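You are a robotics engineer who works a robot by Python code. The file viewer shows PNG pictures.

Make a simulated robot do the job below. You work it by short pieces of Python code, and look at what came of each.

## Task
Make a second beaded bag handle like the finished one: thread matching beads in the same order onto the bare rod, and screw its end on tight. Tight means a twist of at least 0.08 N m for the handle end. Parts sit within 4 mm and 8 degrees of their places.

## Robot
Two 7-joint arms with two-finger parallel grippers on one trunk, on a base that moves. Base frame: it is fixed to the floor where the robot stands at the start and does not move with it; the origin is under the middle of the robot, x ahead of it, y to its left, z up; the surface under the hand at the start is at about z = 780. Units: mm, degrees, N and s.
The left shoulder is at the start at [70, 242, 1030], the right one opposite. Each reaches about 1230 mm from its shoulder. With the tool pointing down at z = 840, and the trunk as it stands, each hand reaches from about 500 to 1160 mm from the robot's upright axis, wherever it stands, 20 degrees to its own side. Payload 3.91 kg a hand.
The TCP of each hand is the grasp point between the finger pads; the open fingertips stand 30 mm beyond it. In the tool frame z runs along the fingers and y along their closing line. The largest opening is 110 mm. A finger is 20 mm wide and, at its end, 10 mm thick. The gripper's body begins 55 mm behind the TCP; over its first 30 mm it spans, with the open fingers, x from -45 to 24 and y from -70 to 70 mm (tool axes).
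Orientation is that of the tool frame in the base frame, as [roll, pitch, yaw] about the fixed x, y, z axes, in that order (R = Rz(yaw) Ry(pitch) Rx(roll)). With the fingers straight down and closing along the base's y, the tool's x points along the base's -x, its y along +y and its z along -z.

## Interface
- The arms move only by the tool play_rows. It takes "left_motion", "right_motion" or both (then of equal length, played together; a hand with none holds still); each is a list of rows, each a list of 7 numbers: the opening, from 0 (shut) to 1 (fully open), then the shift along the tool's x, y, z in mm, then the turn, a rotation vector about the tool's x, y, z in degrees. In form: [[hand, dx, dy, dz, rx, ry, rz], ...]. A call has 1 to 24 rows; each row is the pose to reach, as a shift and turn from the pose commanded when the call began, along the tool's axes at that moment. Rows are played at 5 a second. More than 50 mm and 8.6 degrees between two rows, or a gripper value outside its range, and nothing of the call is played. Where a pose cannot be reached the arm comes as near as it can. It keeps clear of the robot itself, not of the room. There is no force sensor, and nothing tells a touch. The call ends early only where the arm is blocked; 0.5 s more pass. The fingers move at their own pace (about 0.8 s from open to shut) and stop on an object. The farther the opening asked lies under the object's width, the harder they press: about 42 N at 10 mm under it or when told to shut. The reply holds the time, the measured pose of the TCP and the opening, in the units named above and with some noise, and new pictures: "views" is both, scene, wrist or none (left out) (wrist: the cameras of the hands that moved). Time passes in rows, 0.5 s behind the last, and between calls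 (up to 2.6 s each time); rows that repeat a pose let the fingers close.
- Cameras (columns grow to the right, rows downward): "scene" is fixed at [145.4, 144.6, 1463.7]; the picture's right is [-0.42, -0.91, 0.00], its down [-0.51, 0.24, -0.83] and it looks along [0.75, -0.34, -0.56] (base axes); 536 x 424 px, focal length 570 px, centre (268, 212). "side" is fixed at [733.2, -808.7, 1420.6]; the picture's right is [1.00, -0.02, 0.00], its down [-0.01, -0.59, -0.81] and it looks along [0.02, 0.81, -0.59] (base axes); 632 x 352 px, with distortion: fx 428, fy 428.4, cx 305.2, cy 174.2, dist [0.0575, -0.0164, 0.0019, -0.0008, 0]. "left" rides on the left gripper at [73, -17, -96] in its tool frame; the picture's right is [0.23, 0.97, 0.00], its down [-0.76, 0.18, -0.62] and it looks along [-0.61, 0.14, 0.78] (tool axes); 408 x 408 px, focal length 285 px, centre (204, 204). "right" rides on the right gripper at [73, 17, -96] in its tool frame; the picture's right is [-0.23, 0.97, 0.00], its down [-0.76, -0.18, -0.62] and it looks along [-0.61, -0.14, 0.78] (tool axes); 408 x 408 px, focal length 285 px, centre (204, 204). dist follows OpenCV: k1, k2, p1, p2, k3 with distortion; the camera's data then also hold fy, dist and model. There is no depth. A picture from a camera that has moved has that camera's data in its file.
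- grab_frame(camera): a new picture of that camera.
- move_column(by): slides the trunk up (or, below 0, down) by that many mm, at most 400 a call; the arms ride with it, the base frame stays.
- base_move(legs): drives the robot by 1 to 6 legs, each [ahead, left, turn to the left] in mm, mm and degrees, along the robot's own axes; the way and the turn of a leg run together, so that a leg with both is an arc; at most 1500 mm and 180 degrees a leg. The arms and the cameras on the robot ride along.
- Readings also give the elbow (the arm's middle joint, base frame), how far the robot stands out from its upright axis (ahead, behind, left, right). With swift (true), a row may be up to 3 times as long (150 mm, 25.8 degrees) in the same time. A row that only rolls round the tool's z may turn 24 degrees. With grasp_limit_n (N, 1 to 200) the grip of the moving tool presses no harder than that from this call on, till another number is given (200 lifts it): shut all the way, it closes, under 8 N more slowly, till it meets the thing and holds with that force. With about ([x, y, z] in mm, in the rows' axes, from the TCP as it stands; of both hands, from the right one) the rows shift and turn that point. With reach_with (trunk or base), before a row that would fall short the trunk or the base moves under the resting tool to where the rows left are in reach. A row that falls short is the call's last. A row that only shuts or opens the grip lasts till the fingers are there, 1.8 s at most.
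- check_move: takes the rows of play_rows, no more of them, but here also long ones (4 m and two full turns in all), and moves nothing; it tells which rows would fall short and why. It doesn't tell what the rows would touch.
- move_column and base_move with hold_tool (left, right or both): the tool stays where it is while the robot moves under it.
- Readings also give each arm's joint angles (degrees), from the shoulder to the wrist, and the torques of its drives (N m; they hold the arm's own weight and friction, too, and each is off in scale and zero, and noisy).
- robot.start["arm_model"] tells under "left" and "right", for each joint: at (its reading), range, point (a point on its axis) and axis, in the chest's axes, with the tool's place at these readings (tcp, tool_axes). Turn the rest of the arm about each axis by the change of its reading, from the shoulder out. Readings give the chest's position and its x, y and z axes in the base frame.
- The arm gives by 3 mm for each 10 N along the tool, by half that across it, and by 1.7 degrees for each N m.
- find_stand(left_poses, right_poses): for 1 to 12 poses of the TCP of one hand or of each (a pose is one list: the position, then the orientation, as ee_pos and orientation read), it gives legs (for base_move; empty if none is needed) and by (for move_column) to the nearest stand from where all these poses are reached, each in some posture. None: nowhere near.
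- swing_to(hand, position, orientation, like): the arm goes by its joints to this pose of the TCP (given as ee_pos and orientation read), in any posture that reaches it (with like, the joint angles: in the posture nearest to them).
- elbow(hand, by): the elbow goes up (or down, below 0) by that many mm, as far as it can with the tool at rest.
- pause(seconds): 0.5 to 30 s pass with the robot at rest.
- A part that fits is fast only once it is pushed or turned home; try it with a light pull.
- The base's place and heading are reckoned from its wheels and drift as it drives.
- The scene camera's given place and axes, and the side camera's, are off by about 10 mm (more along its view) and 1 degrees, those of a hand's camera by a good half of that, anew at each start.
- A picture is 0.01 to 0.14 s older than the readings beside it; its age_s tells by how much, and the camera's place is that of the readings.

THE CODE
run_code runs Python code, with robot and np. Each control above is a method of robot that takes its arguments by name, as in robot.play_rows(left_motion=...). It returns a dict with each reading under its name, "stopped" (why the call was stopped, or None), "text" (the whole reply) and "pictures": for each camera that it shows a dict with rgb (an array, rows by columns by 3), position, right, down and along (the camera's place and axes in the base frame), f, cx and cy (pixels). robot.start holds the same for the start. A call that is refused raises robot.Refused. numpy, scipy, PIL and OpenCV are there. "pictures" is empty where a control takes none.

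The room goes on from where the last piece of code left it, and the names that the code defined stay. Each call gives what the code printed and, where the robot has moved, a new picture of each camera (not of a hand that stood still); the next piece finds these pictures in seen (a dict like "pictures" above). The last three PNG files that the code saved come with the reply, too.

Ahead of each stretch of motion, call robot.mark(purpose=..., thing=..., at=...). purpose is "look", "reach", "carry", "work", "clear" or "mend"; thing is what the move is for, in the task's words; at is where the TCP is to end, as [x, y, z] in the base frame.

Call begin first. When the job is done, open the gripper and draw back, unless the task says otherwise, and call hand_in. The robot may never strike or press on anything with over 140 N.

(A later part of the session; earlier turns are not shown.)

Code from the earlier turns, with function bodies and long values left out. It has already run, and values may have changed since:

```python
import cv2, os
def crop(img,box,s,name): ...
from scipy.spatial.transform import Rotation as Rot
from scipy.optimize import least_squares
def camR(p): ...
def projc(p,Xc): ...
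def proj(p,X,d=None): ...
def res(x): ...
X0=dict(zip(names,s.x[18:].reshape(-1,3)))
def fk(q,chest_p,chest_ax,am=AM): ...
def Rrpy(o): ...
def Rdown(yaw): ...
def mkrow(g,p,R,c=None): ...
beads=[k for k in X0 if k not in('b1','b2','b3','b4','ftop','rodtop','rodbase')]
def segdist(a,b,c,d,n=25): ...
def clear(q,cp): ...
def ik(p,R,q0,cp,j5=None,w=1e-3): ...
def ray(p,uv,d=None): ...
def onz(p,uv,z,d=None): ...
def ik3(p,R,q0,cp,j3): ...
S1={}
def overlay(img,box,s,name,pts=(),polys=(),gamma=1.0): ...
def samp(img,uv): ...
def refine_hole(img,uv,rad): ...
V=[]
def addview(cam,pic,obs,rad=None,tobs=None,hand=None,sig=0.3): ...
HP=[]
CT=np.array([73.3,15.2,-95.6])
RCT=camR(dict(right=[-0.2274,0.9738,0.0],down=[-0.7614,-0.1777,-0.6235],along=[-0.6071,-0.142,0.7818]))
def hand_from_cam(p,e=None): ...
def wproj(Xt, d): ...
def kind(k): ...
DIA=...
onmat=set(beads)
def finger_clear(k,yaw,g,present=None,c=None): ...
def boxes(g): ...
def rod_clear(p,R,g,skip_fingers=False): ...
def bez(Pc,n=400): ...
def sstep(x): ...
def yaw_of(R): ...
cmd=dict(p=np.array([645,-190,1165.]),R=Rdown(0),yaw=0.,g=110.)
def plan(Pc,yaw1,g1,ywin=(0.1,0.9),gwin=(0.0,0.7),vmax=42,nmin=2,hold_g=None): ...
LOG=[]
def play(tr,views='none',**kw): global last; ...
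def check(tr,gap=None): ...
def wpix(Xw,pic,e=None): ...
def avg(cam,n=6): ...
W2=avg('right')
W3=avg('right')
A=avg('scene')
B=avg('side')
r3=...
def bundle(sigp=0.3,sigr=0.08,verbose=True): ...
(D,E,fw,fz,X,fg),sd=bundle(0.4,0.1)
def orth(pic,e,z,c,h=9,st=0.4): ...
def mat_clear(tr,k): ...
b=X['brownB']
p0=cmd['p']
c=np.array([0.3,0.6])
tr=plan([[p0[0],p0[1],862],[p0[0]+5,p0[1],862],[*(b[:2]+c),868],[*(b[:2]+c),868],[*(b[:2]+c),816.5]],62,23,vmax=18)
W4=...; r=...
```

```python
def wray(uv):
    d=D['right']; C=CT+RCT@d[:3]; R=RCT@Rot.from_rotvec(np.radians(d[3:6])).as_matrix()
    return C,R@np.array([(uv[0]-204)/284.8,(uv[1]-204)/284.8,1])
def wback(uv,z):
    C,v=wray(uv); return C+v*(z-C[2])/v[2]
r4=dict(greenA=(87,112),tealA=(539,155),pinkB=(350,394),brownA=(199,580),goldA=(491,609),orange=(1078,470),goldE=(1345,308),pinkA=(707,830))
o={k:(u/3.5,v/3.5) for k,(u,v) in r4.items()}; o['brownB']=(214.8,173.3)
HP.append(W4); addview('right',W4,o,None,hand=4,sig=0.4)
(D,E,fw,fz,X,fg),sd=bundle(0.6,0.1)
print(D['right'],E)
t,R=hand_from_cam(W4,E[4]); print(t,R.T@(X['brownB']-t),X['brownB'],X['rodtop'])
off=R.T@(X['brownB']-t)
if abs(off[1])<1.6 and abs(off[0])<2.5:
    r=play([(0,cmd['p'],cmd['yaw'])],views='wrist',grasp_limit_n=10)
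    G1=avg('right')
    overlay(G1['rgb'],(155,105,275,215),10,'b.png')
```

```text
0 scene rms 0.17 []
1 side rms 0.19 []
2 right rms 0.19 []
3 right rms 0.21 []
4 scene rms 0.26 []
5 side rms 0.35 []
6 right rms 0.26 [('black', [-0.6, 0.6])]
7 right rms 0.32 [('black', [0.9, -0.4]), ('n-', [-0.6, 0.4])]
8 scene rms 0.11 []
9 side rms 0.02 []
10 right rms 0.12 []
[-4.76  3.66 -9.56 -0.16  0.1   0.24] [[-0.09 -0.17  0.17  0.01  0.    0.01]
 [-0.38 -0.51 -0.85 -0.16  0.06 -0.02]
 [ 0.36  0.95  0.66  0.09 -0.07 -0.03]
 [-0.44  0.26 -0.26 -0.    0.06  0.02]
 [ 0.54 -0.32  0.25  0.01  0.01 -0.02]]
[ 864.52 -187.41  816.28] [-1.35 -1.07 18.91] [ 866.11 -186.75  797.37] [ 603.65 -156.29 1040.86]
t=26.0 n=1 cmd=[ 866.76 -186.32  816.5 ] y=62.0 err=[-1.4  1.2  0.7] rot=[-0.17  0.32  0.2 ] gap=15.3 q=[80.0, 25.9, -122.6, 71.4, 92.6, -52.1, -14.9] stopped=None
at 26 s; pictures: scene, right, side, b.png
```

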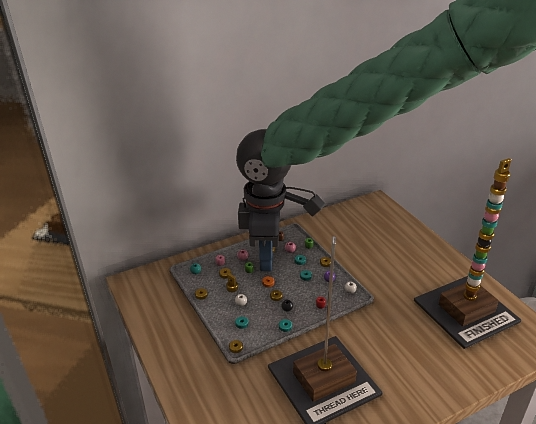

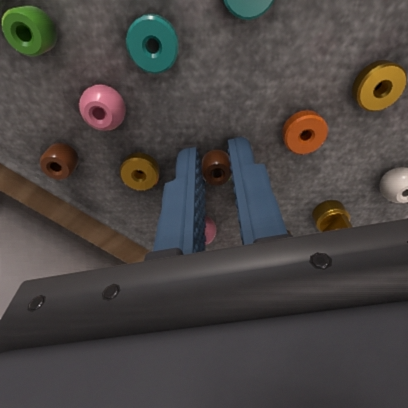

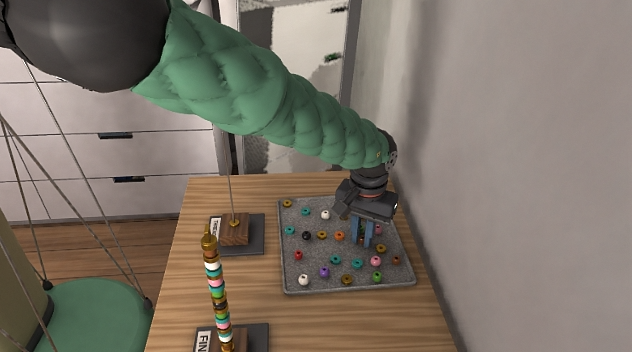

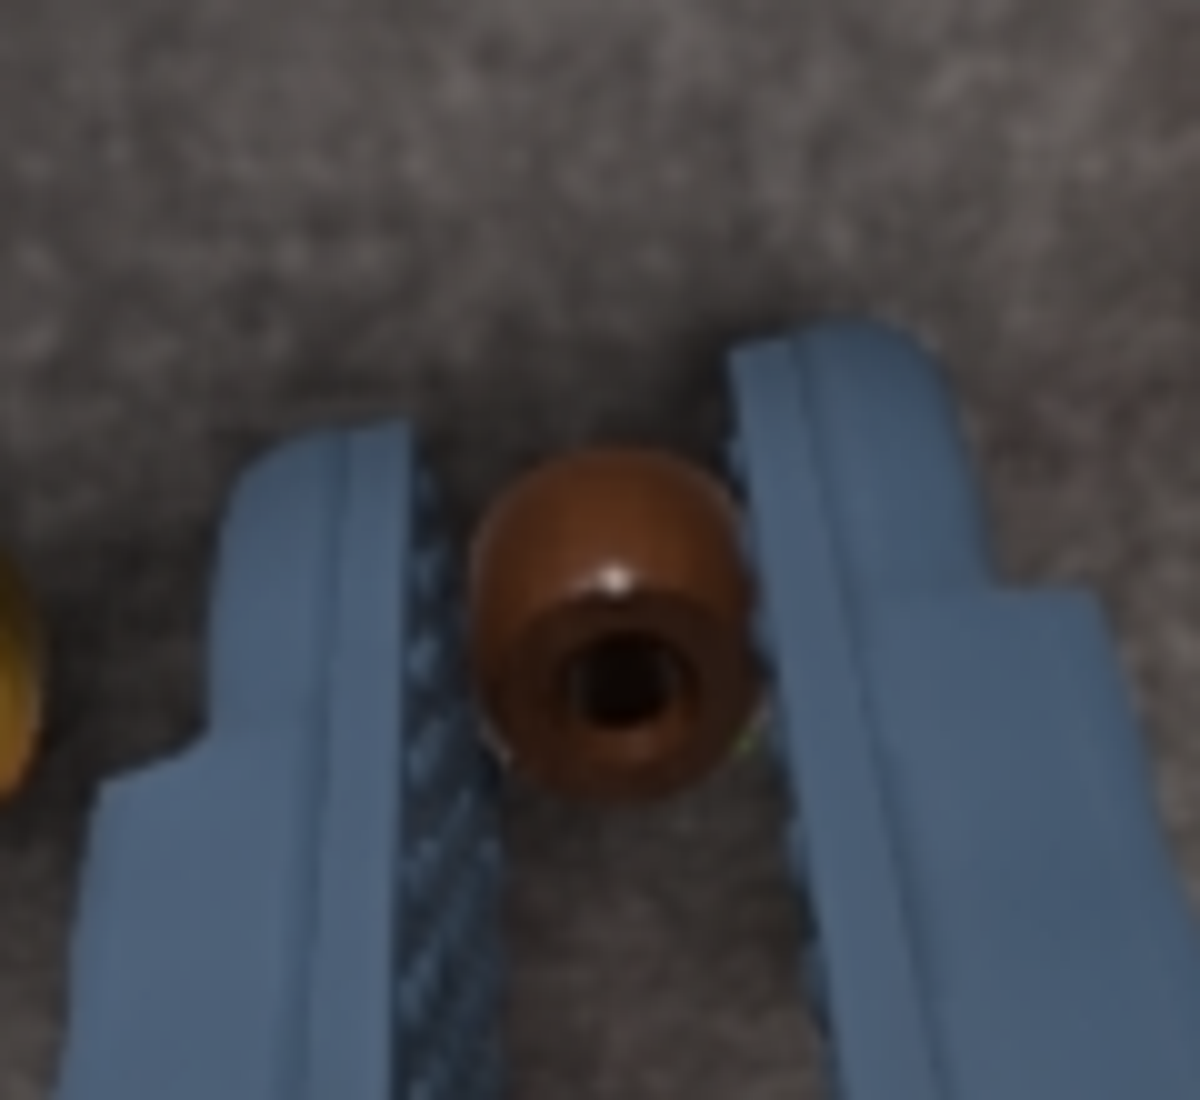

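```python
onmat.discard('brownB')
def to_rod_plan(tgt,yaw=0):
    p0=cmd['p']; d=p0[:2]-tgt[:2]; u=d/np.linalg.norm(d)
    return plan([[p0[0],p0[1],960],[*(tgt[:2]+d*0.85),tgt[2]+25],[*(tgt[:2]+u*35),tgt[2]+22],tgt],yaw,0,ywin=(0.12,0.85))
tgt=np.array([X['rodtop'][0]-1.3,X['rodtop'][1],1098.])
tr=to_rod_plan(tgt); c=check(tr,gap=15); print(mat_clear([(15.3,p,y) for g,p,y in tr][:4],'brownB'))
robot.mark(purpose="carry",thing="first bead (brown barrel) onto the bare rod",at=[float(tgt[0]),float(tgt[1]),1045.])
if c.min()>15:
    r=play(tr,views='wrist')
    H1=avg('right'); A=avg('scene'); B=avg('side'); print(hand_from_cam(H1)[0])
    overlay(H1['rgb'],(155,95,275,205),10,'a.png',wpix(X['rodtop'],H1))
    overlay(A['rgb'],(305,180,375,260),12,'b.png',proj(A,X['rodtop'],D['scene']))
    overlay(B['rgb'],(190,80,255,150),14,'c.png',proj(B,X['rodtop'],D['side']))
```

```text
rows 22 clear [ 26. 197.] every row is in reach
8.975524291316592
t=31.5 n=22 cmd=[ 602.35 -156.29 1098.  ] y=0.0 err=[ 0.3 -0.1 -2.4] rot=[ 0.1  0.2 -0. ] gap=15.3 q=[105.9, 42.7, -125.7, 125.2, 84.9, -62.9, 80.1] stopped=None
[ 604.26 -156.26 1096.99]
at 31 s; pictures: scene, right, side, a.png, b.png, c.png
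```

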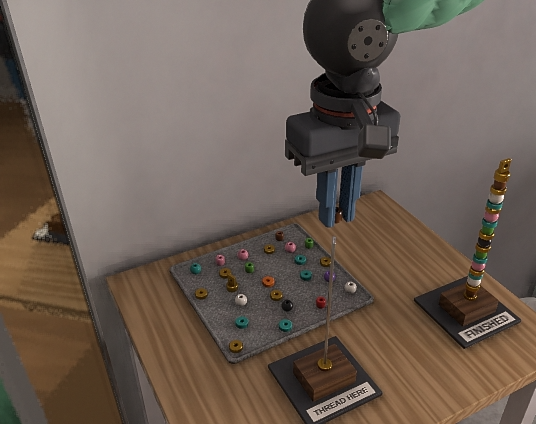

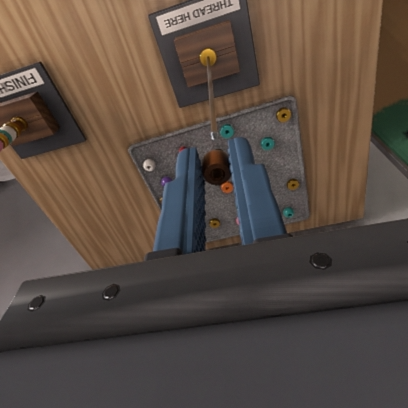

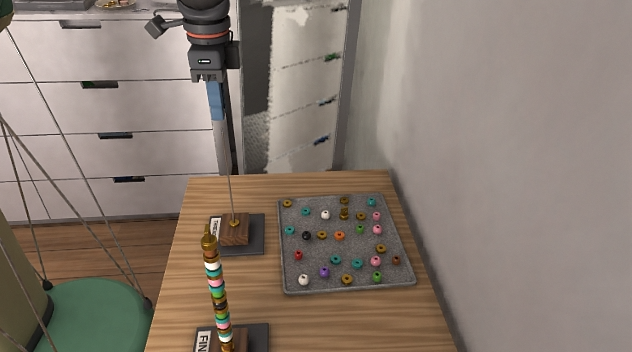

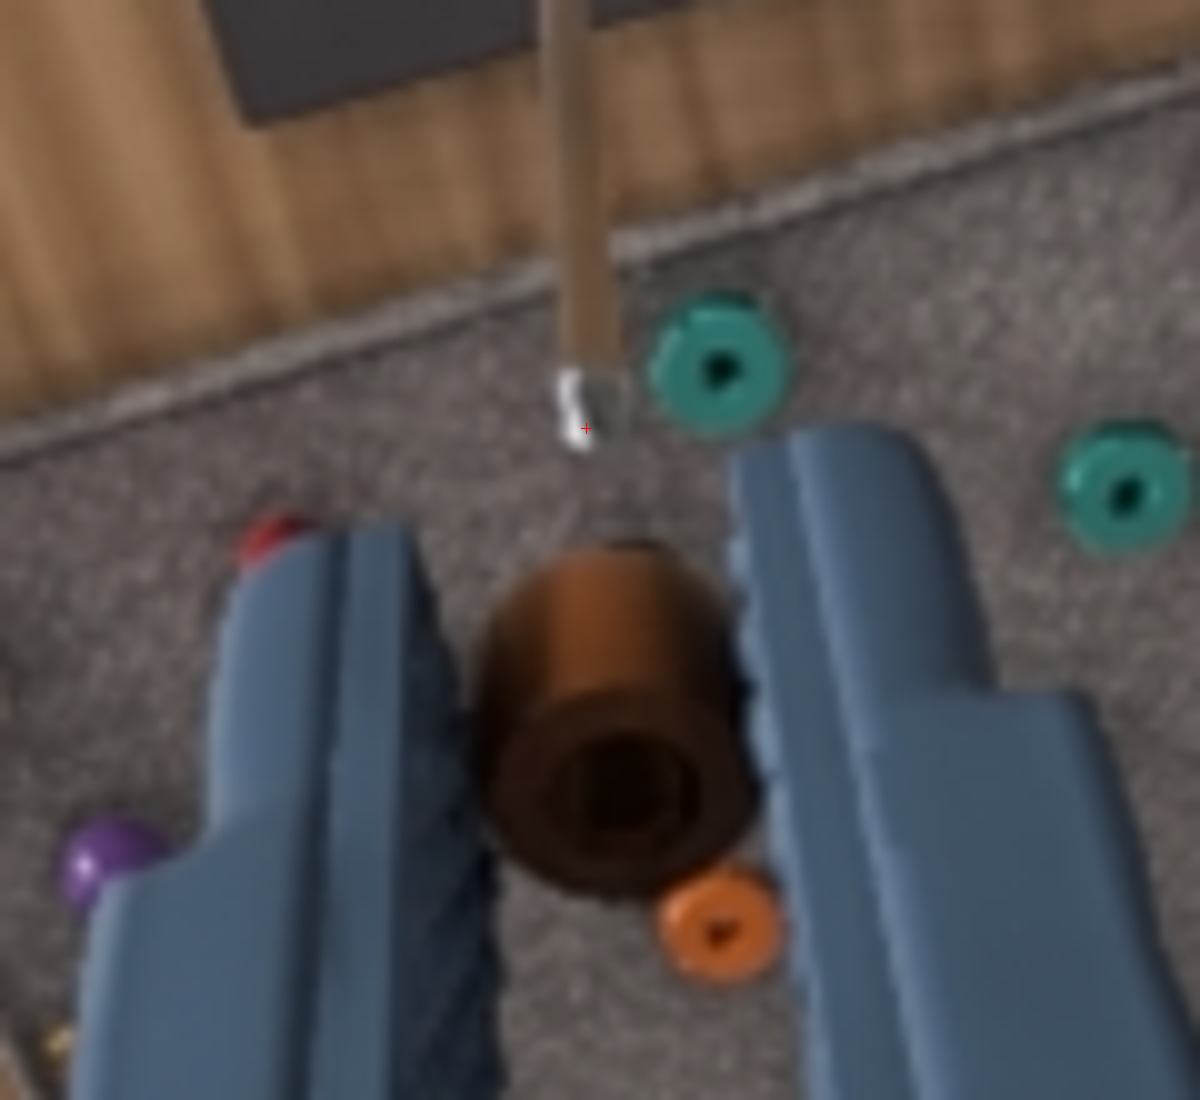

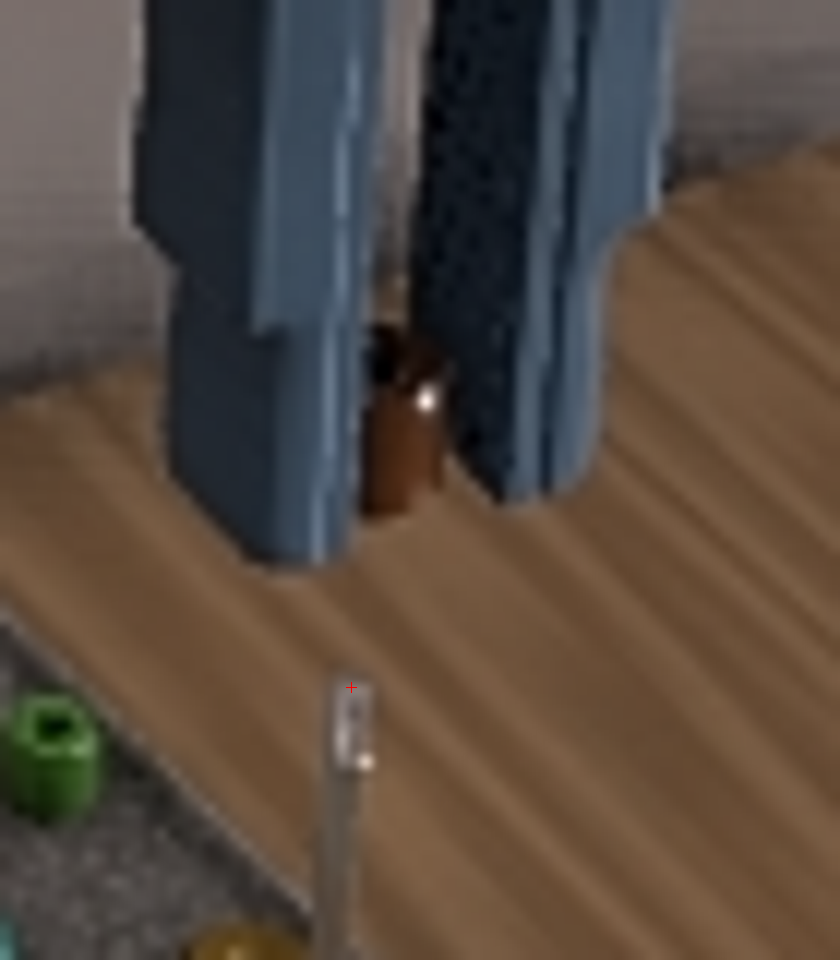

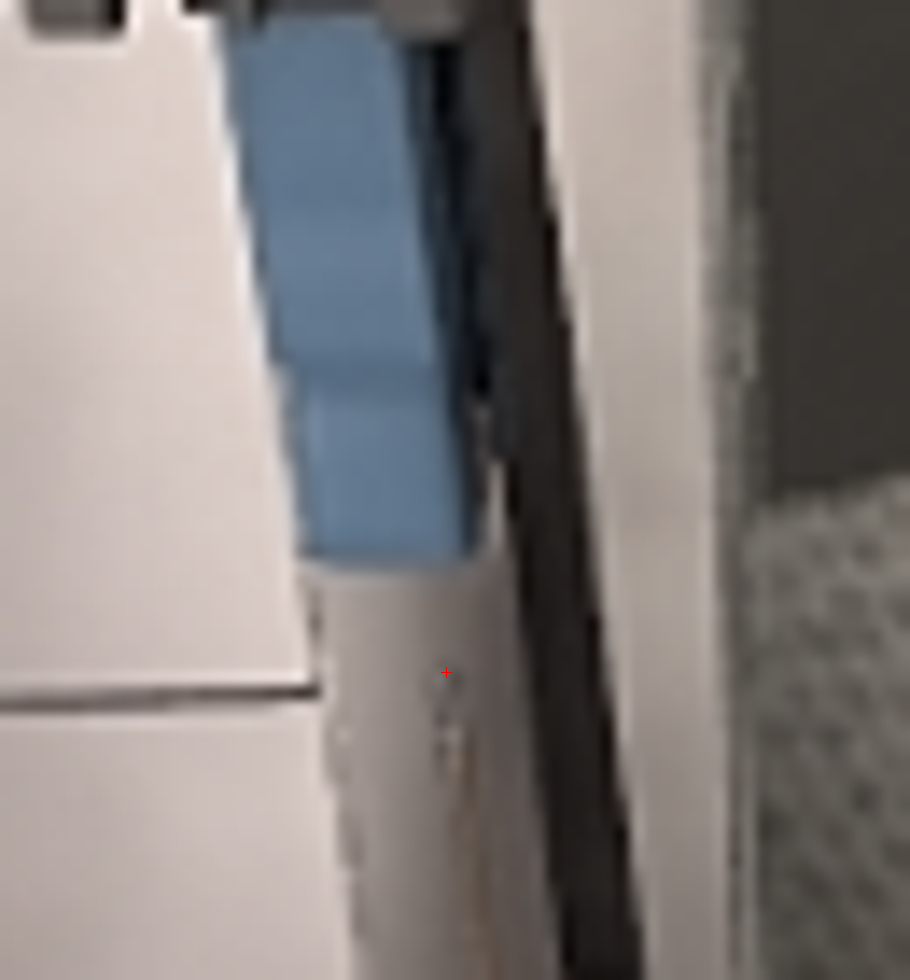

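```python
def enh(img,box,s,name,lo=None,hi=None,pts=(),polys=()):
    c=img[box[1]:box[3],box[0]:box[2]].astype(float)
    lo=np.percentile(c,1) if lo is None else lo; hi=np.percentile(c,99) if hi is None else hi
    return overlay(np.clip((img-lo)/(hi-lo),0,1)*255,box,s,name,pts,polys)
enh(H1['rgb'],(200,120,230,155),32,'a.png',50,170)
pr={k:wpix(X[k],H1)[0] for k in list(onmat)+['rodbase','b1','b2','b3','b4']}
overlay(H1['rgb'],(130,10,320,240),6,'b.png',pr.values())
enh(S1['scene']['rgb'],(324,228,344,252),40,'c.png',60,230)
print(hand_from_cam(seen['right'])[0], np.abs(seen['right']['rgb']-H1['rgb']).mean())
```

```text
[ 604.26 -156.26 1096.99] 4.375222
at 31 s; pictures: a.png, b.png, c.png
```

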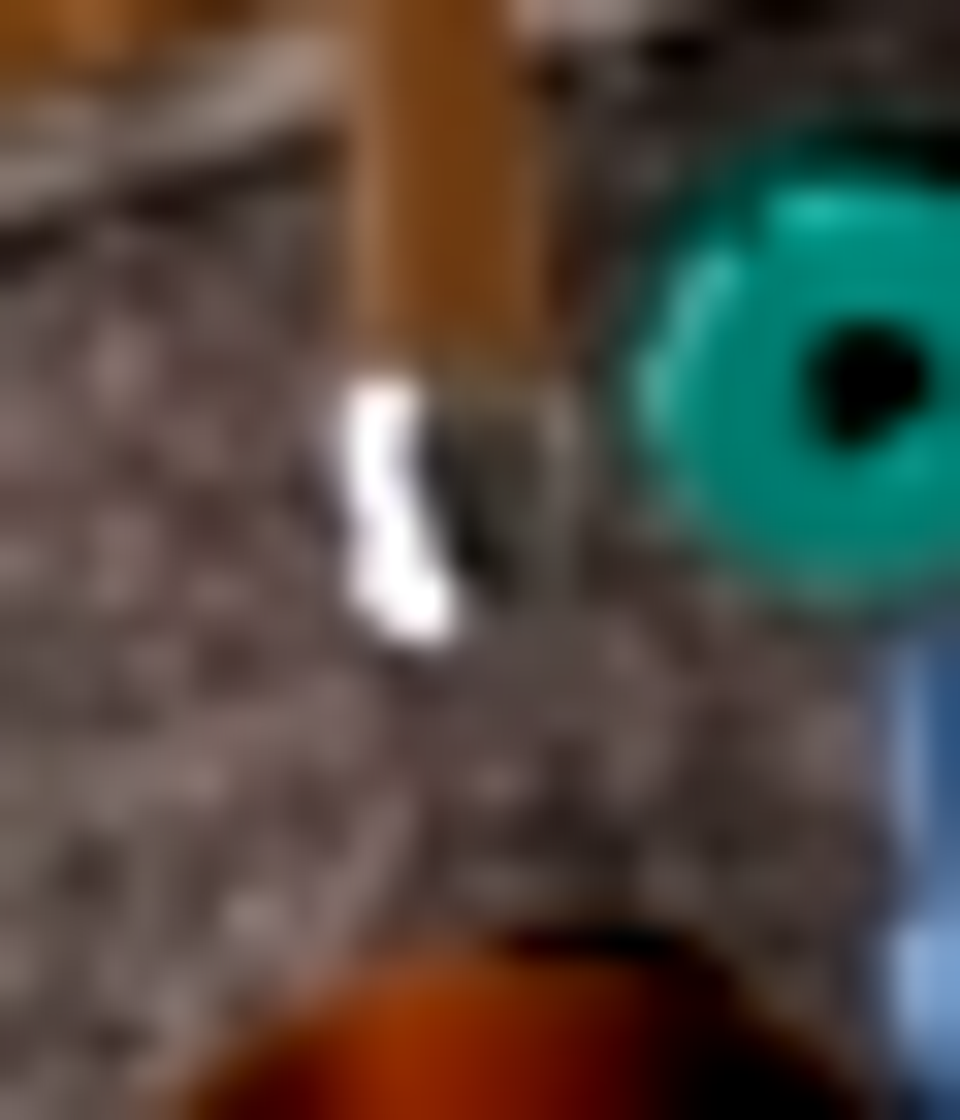

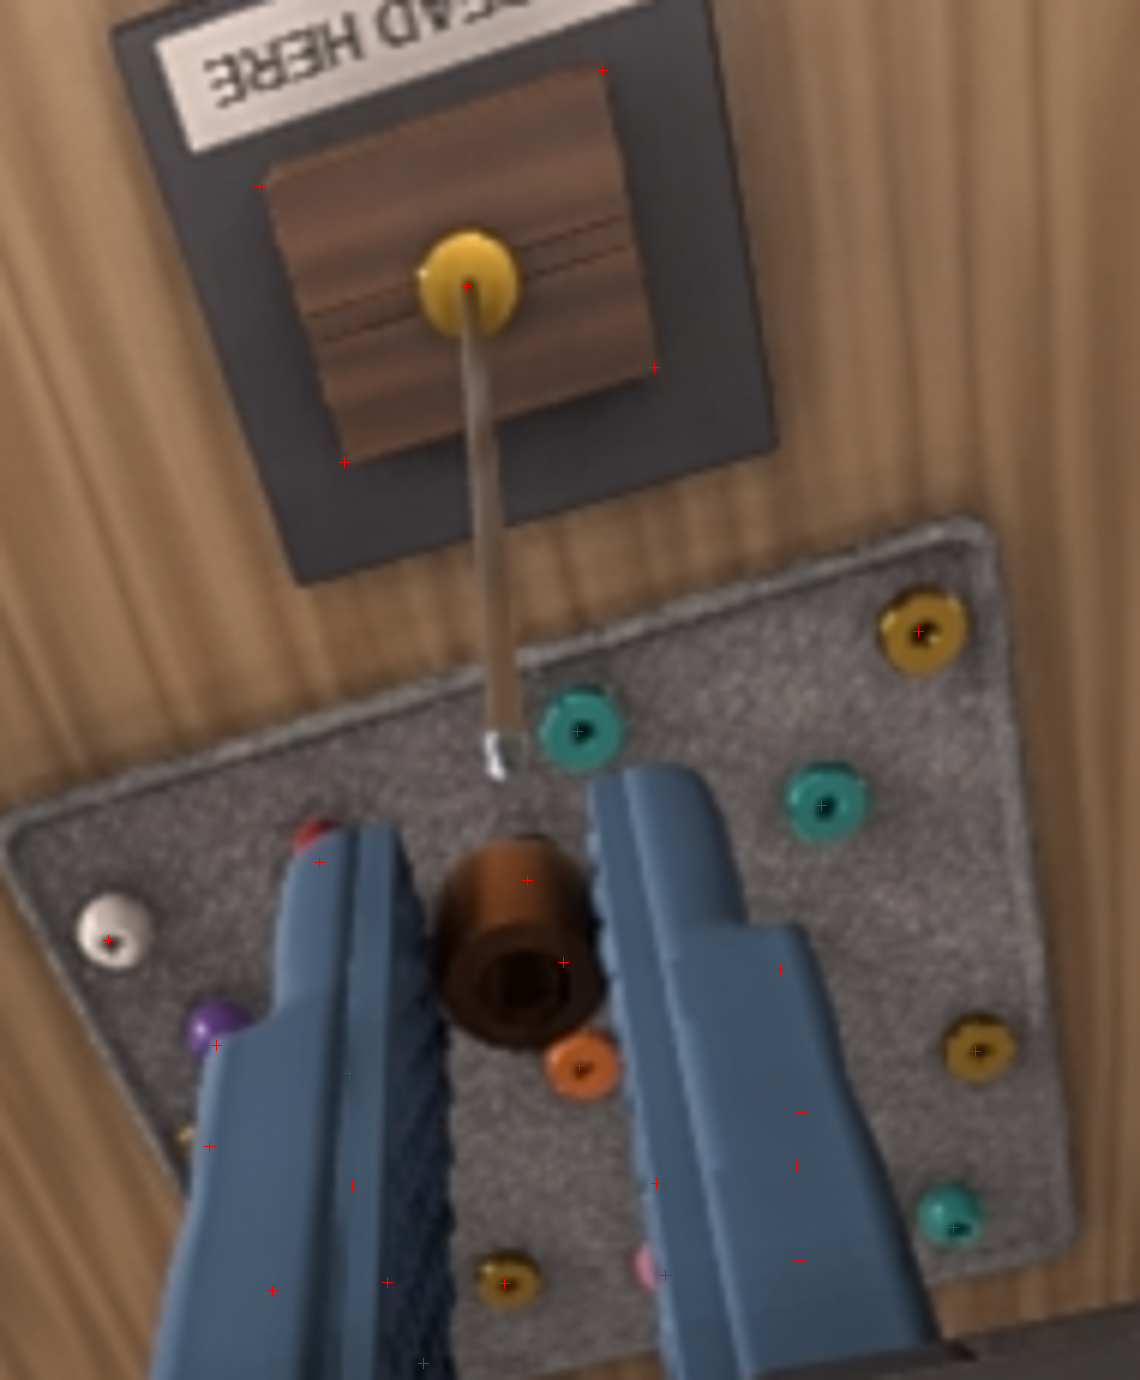

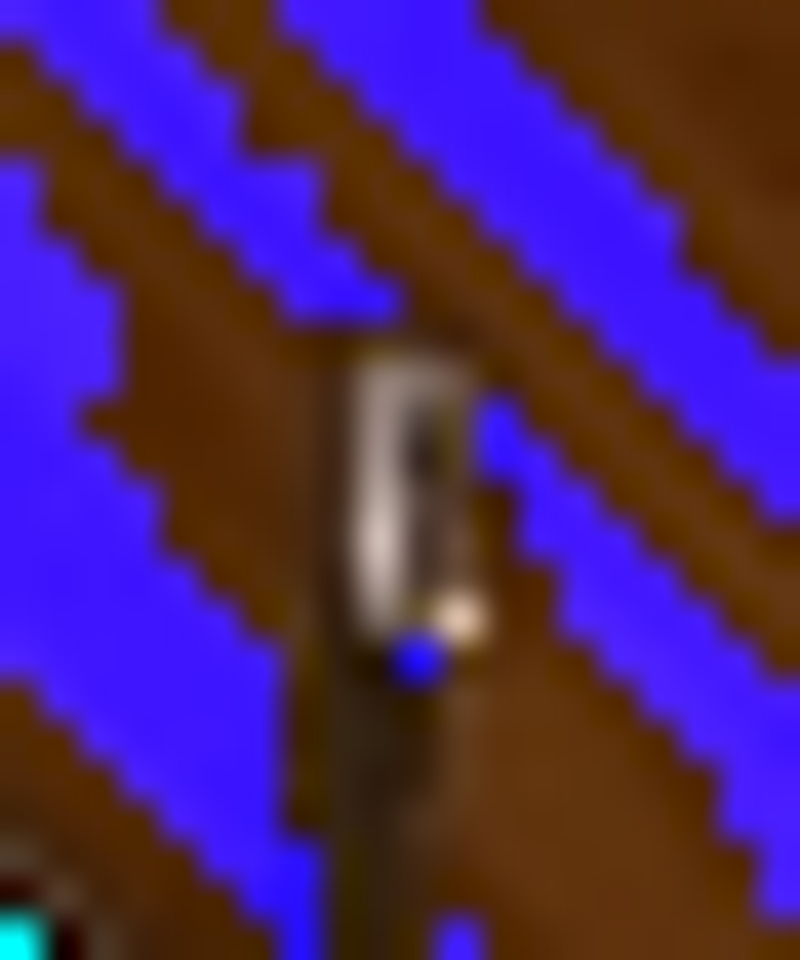

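```python
def hp(a): 
    g=a.astype(np.float32).mean(2); return g
print('shift seen vs H1',cv2.phaseCorrelate(hp(seen['right']['rgb'])[10:110,140:270].astype(np.float64),hp(H1['rgb'])[10:110,140:270].astype(np.float64)))
r5=dict(tealD=(584,731),tealC=(826,806),goldF=(924,633),whiteA=(111,942),orange=(583,1069),goldD=(981,1051),goldA=(508,1284),tealround=(960,1230),rodbase=(468,286),b3=(261,181),b4=(602,66),b1=(657,371),b2=(345,465))
o={k:(130+u/6,10+v/6) for k,(u,v) in r5.items()}; o['rodtop']=(215.0,140.0)
HP.append(H1); addview('right',H1,o,3.0,hand=5,sig=0.3,tobs={'n-':((155+412/10,95+520/10),15.3),'n+':((155+730/10,95+450/10),15.3)})
addview('scene',A,{},tobs={'n-':((305+503/12,180+503/12),15.3)},hand=5,sig=0.4)
(D,E,fw,fz,X,fg),sd=bundle(0.6,0.1)
print(D['right'],E,fw,fz,fg)
t,R=hand_from_cam(H1,E[5]); print('hand',t,'rod',X['rodtop'],X['rodbase'],'rod in tool',R.T@(X['rodtop']-t), 'tilt',R[:,2])
t4,R4=hand_from_cam(W4,E[4]); zb=(R4.T@(X['brownB']-t4))[2]
hb=wback((217.5,173.3),zb); print('hole in tool',hb)
# scene check: bead silhouette against the rod
def ringpts(c,r,n=48):
    a=np.linspace(0,2*np.pi,n,endpoint=False); return np.array(c)+np.c_[r*np.cos(a),r*np.sin(a),0*a]
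pl=[proj(A,ringpts(hb+[0,0,dz],rr)@R.T+t,D['scene']) for dz,rr in[(0,6.5),(6.5,7.7),(13,6.5)]]+[proj(A,ringpts(X['rodtop']-[0,0,dz],2),D['scene']) for dz in (0,8,30)]
overlay(A['rgb'],(320,195,360,260),18,'a.png',proj(A,(hb@R.T+t),D['scene']),pl,gamma=0.7)
tip=[np.array([[10,s*7.65,30],[-10,s*7.65,30],[-10,s*17.65,30],[10,s*17.65,30]]) for s in(1,-1)]
overlay(B['rgb'],(200,95,245,150),20,'b.png',[],[proj(B,q@R.T+t,D['side']) for q in tip]+[proj(B,ringpts(X['rodtop']-[0,0,dz],2),D['side']) for dz in (0,8,30)])
```

```text
shift seen vs H1 ((0.4872375749909139, -0.02710900523158699), 0.9999715669644815)
0 scene rms 0.2 []
1 side rms 0.22 [('b4', [-0.7, 0.2])]
2 right rms 0.2 []
3 right rms 0.21 [('b2', [-0.7, 0.3])]
4 scene rms 0.3 []
5 side rms 0.32 []
6 right rms 0.26 [('black', [-0.7, 0.6])]
7 right rms 0.31 [('black', [0.9, -0.4])]
8 scene rms 0.11 []
9 side rms 0.02 []
10 right rms 0.12 []
11 right rms 0.24 []
12 scene rms 0.34 []
[-4.79  3.72 -9.48 -0.14  0.1   0.25] [[-0.06 -0.18  0.27  0.02 -0.01  0.02]
 [-0.05 -0.4  -0.52 -0.15  0.09 -0.01]
 [ 0.44  1.09  0.76  0.09 -0.07 -0.03]
 [-0.38  0.37 -0.25 -0.    0.06  0.02]
 [ 0.65 -0.2   0.25  0.01  0.   -0.01]
 [-0.6  -0.38 -0.42 -0.02 -0.01 -0.08]] 9.806718257022666 30.07188174685858 1.5506797536625518
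hand [ 603.66 -156.63 1096.57] rod [ 603.98 -156.17 1041.4 ] [ 603.41 -156.46  818.7 ] rod in tool [-0.52  0.37 55.18] tilt [-0.  0. -1.]
hole in tool [-1.75  0.22 19.11]
at 31 s; pictures: a.png, b.png
```

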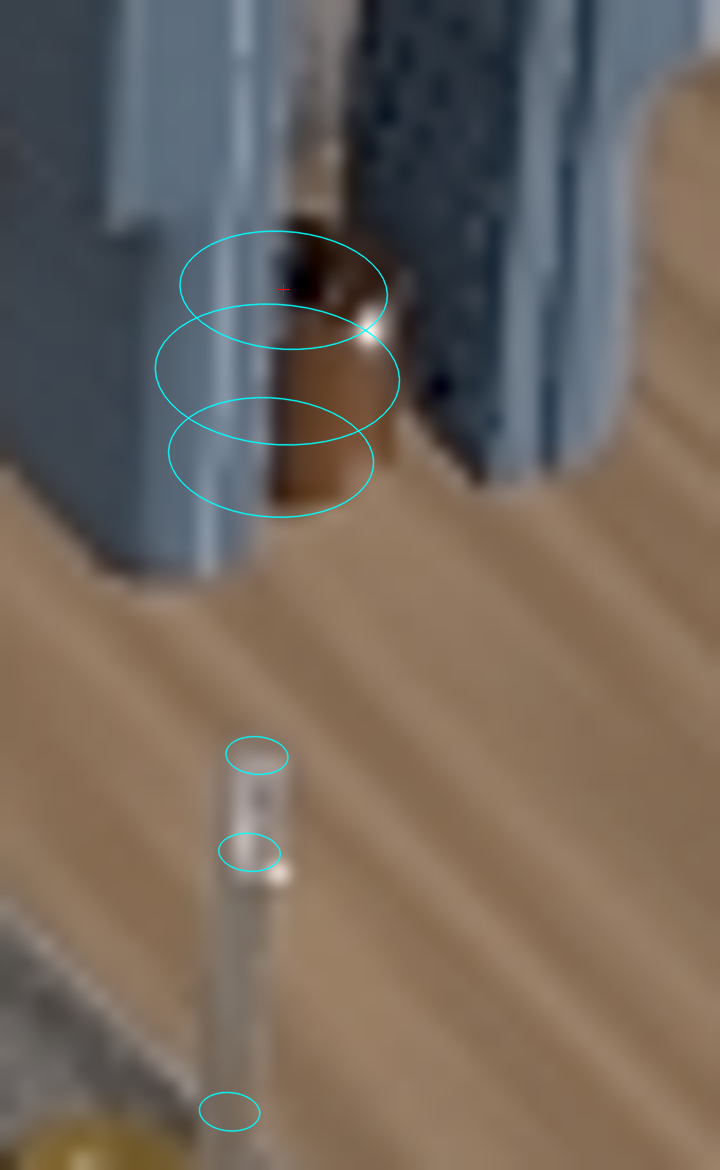

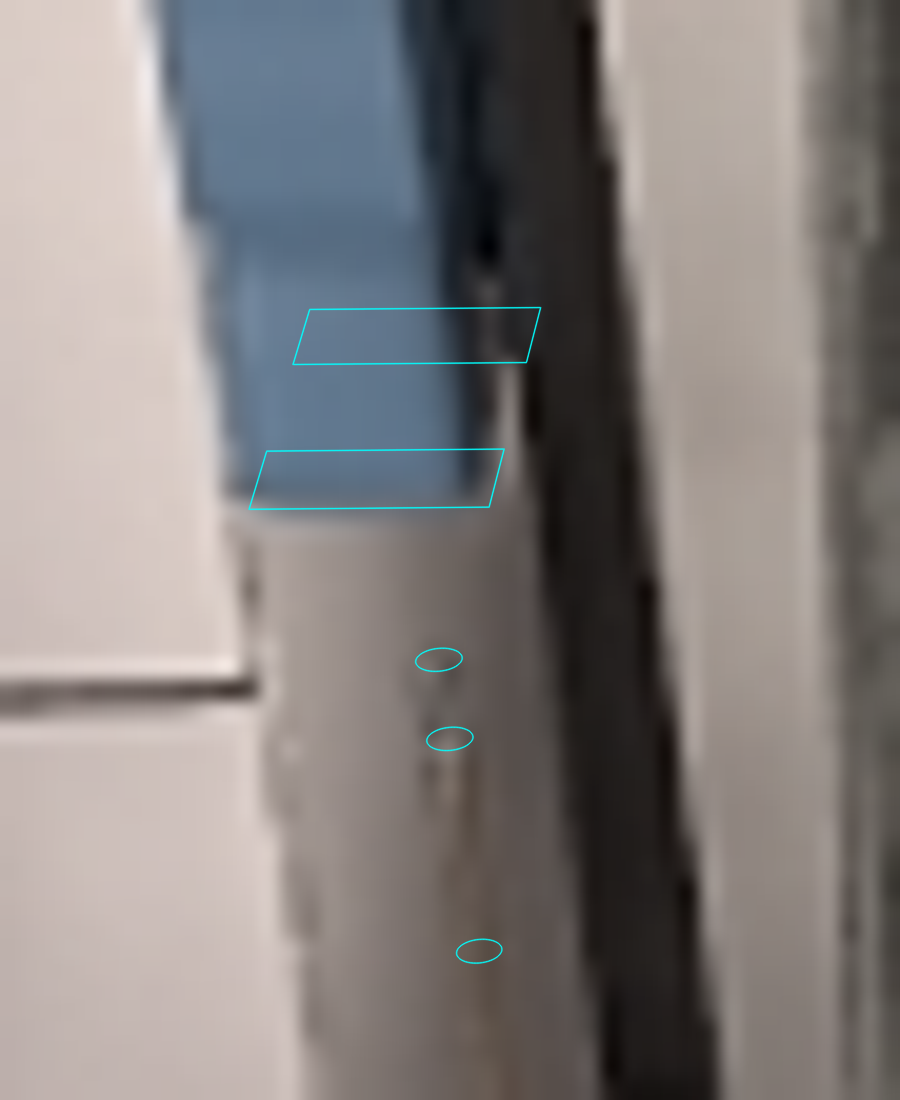

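```python
p=cmd['p']+[-0.7,0.15,0]
tr=plan([p-[0,0,6],p-[0,0,19]],0,0,vmax=10)
r=play(tr,views='wrist')
H2=avg('right'); A2=avg('scene',10); B2=avg('side',10); print(hand_from_cam(H2)[0])
overlay(H2['rgb'],(155,95,275,205),10,'a.png')
overlay(A2['rgb'],(315,205,360,270),18,'b.png',[],[proj(A,ringpts(X['rodtop']-[0,0,dz],2),D['scene']) for dz in (0,-10,-20,30)],gamma=0.7)
overlay(B2['rgb'],(200,95,245,150),20,'c.png')
```

```text
t=32.3 n=2 cmd=[ 601.65 -156.14 1079.  ] y=0.0 err=[ 0.9 -1.4 -1.3] rot=[ 0.1  0.2 -0. ] gap=15.3 q=[104.2, 42.4, -126.2, 124.7, 83.1, -62.2, 80.7] stopped=None
[ 602.45 -156.79 1077.12]
at 32 s; pictures: scene, right, side, a.png, b.png, c.png
```

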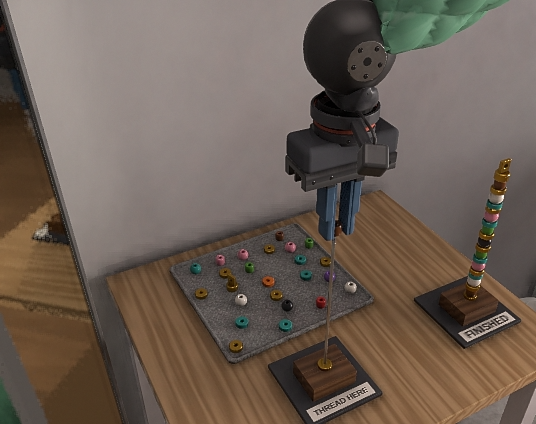

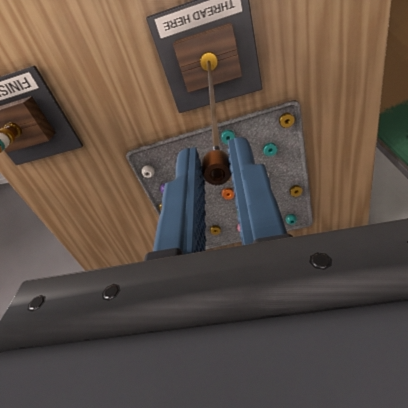

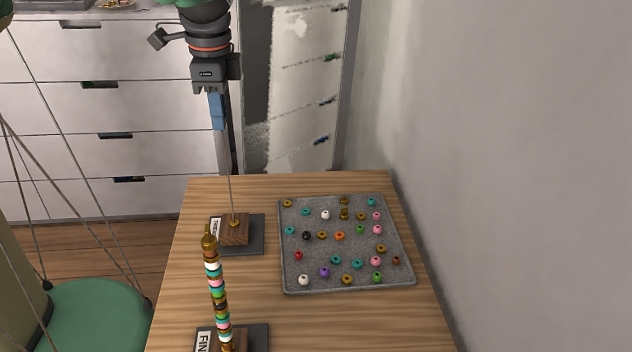

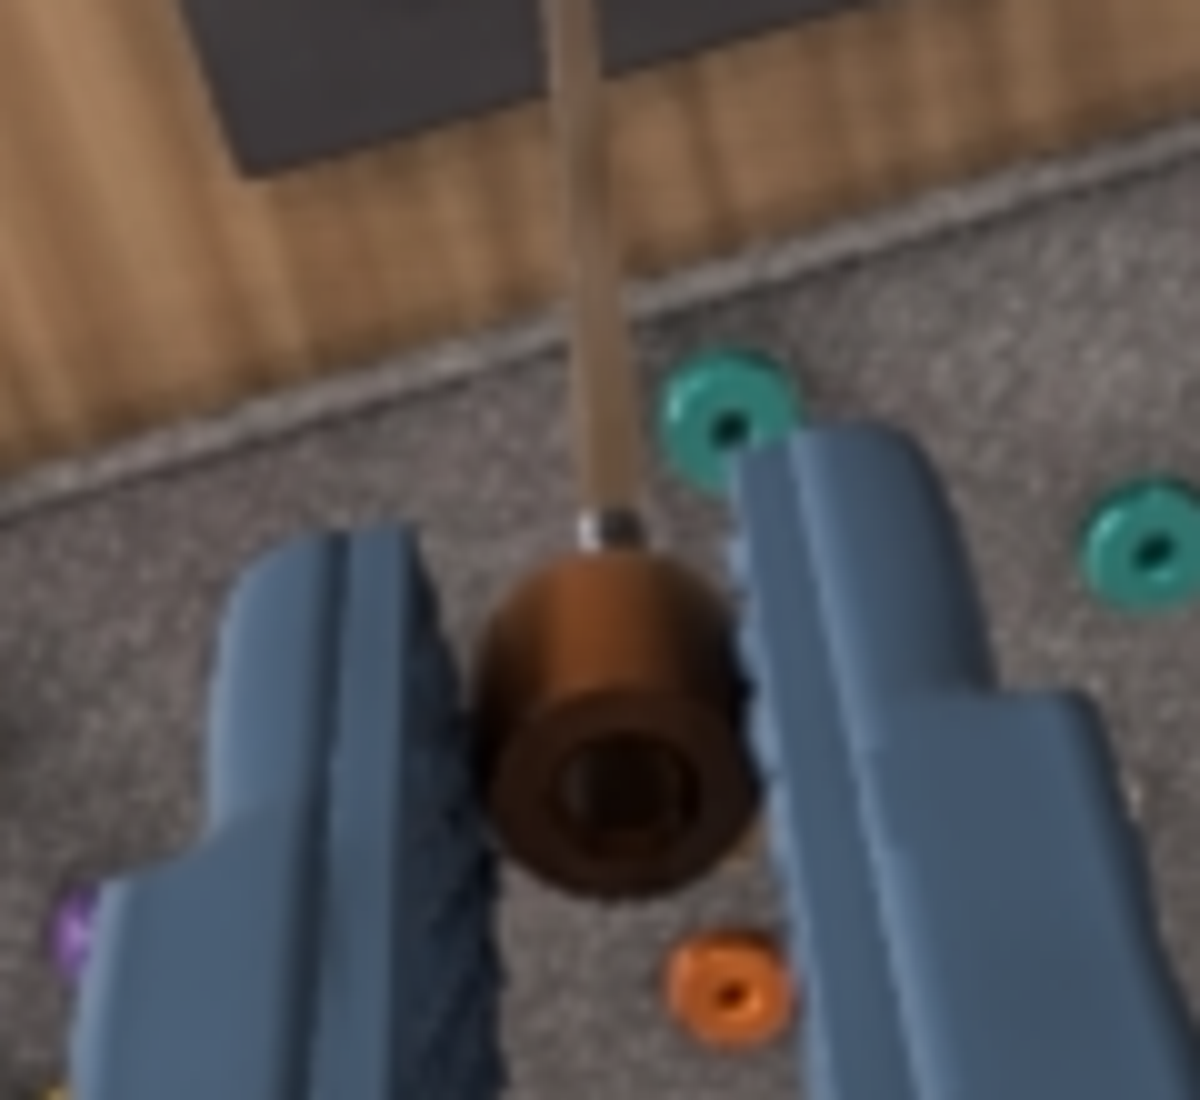

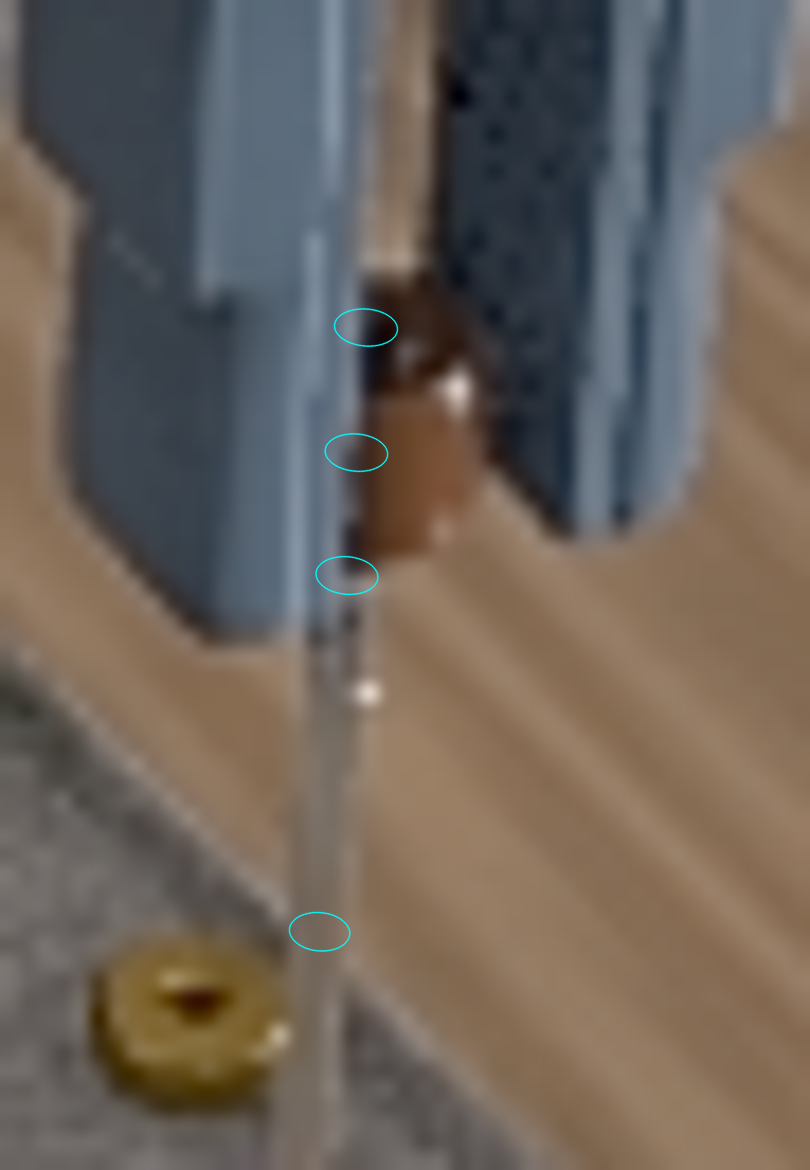

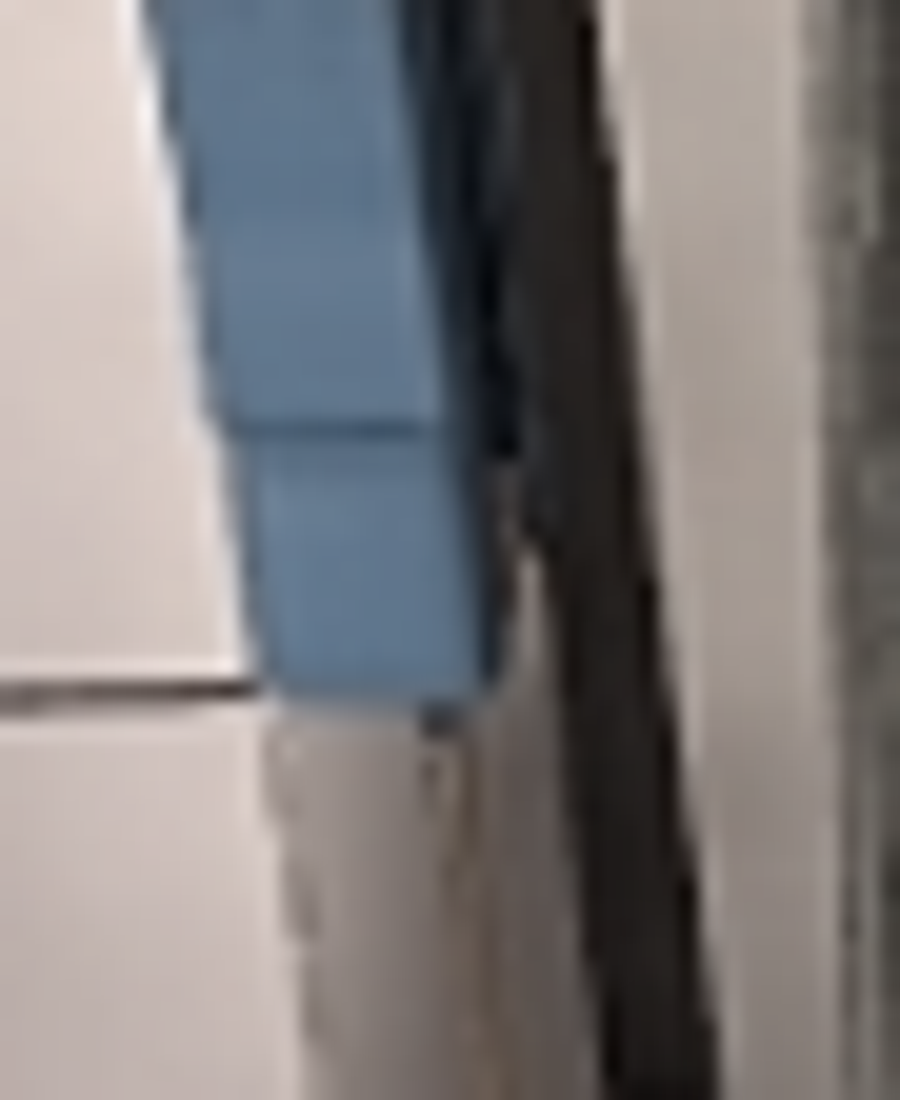

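```python
p=cmd['p']+[0.2,0.4,0]
tr=[(0,p-[0,0,dz],0) for dz in (2,5,8,12,17,22,25)]
r=play(tr,views='wrist')
H3=avg('right'); A3=avg('scene',6); print(hand_from_cam(H3)[0],r['right_joint torques'],LOG[-2][1]['right_joint torques'])
overlay(H3['rgb'],(155,95,275,205),10,'a.png',gamma=0.7)
overlay(A3['rgb'],(315,220,360,285),18,'b.png',gamma=0.7)
```

```text
t=34.1 n=7 cmd=[ 601.85 -155.74 1054.  ] y=0.0 err=[-1.8  0.7 -1. ] rot=[ 0.1  0.2 -0. ] gap=15.3 q=[98.6, 43.1, -123.4, 123.6, 79.2, -63.6, 81.1] stopped=None
[ 601.88 -155.07 1052.82] [39.65, -2.71, 17.24, -0.03, 0.0, 0.1, -0.03] [39.66, -4.23, 16.99, -1.29, -0.16, 0.16, 0.02]
at 34 s; pictures: scene, right, side, a.png, b.png
```

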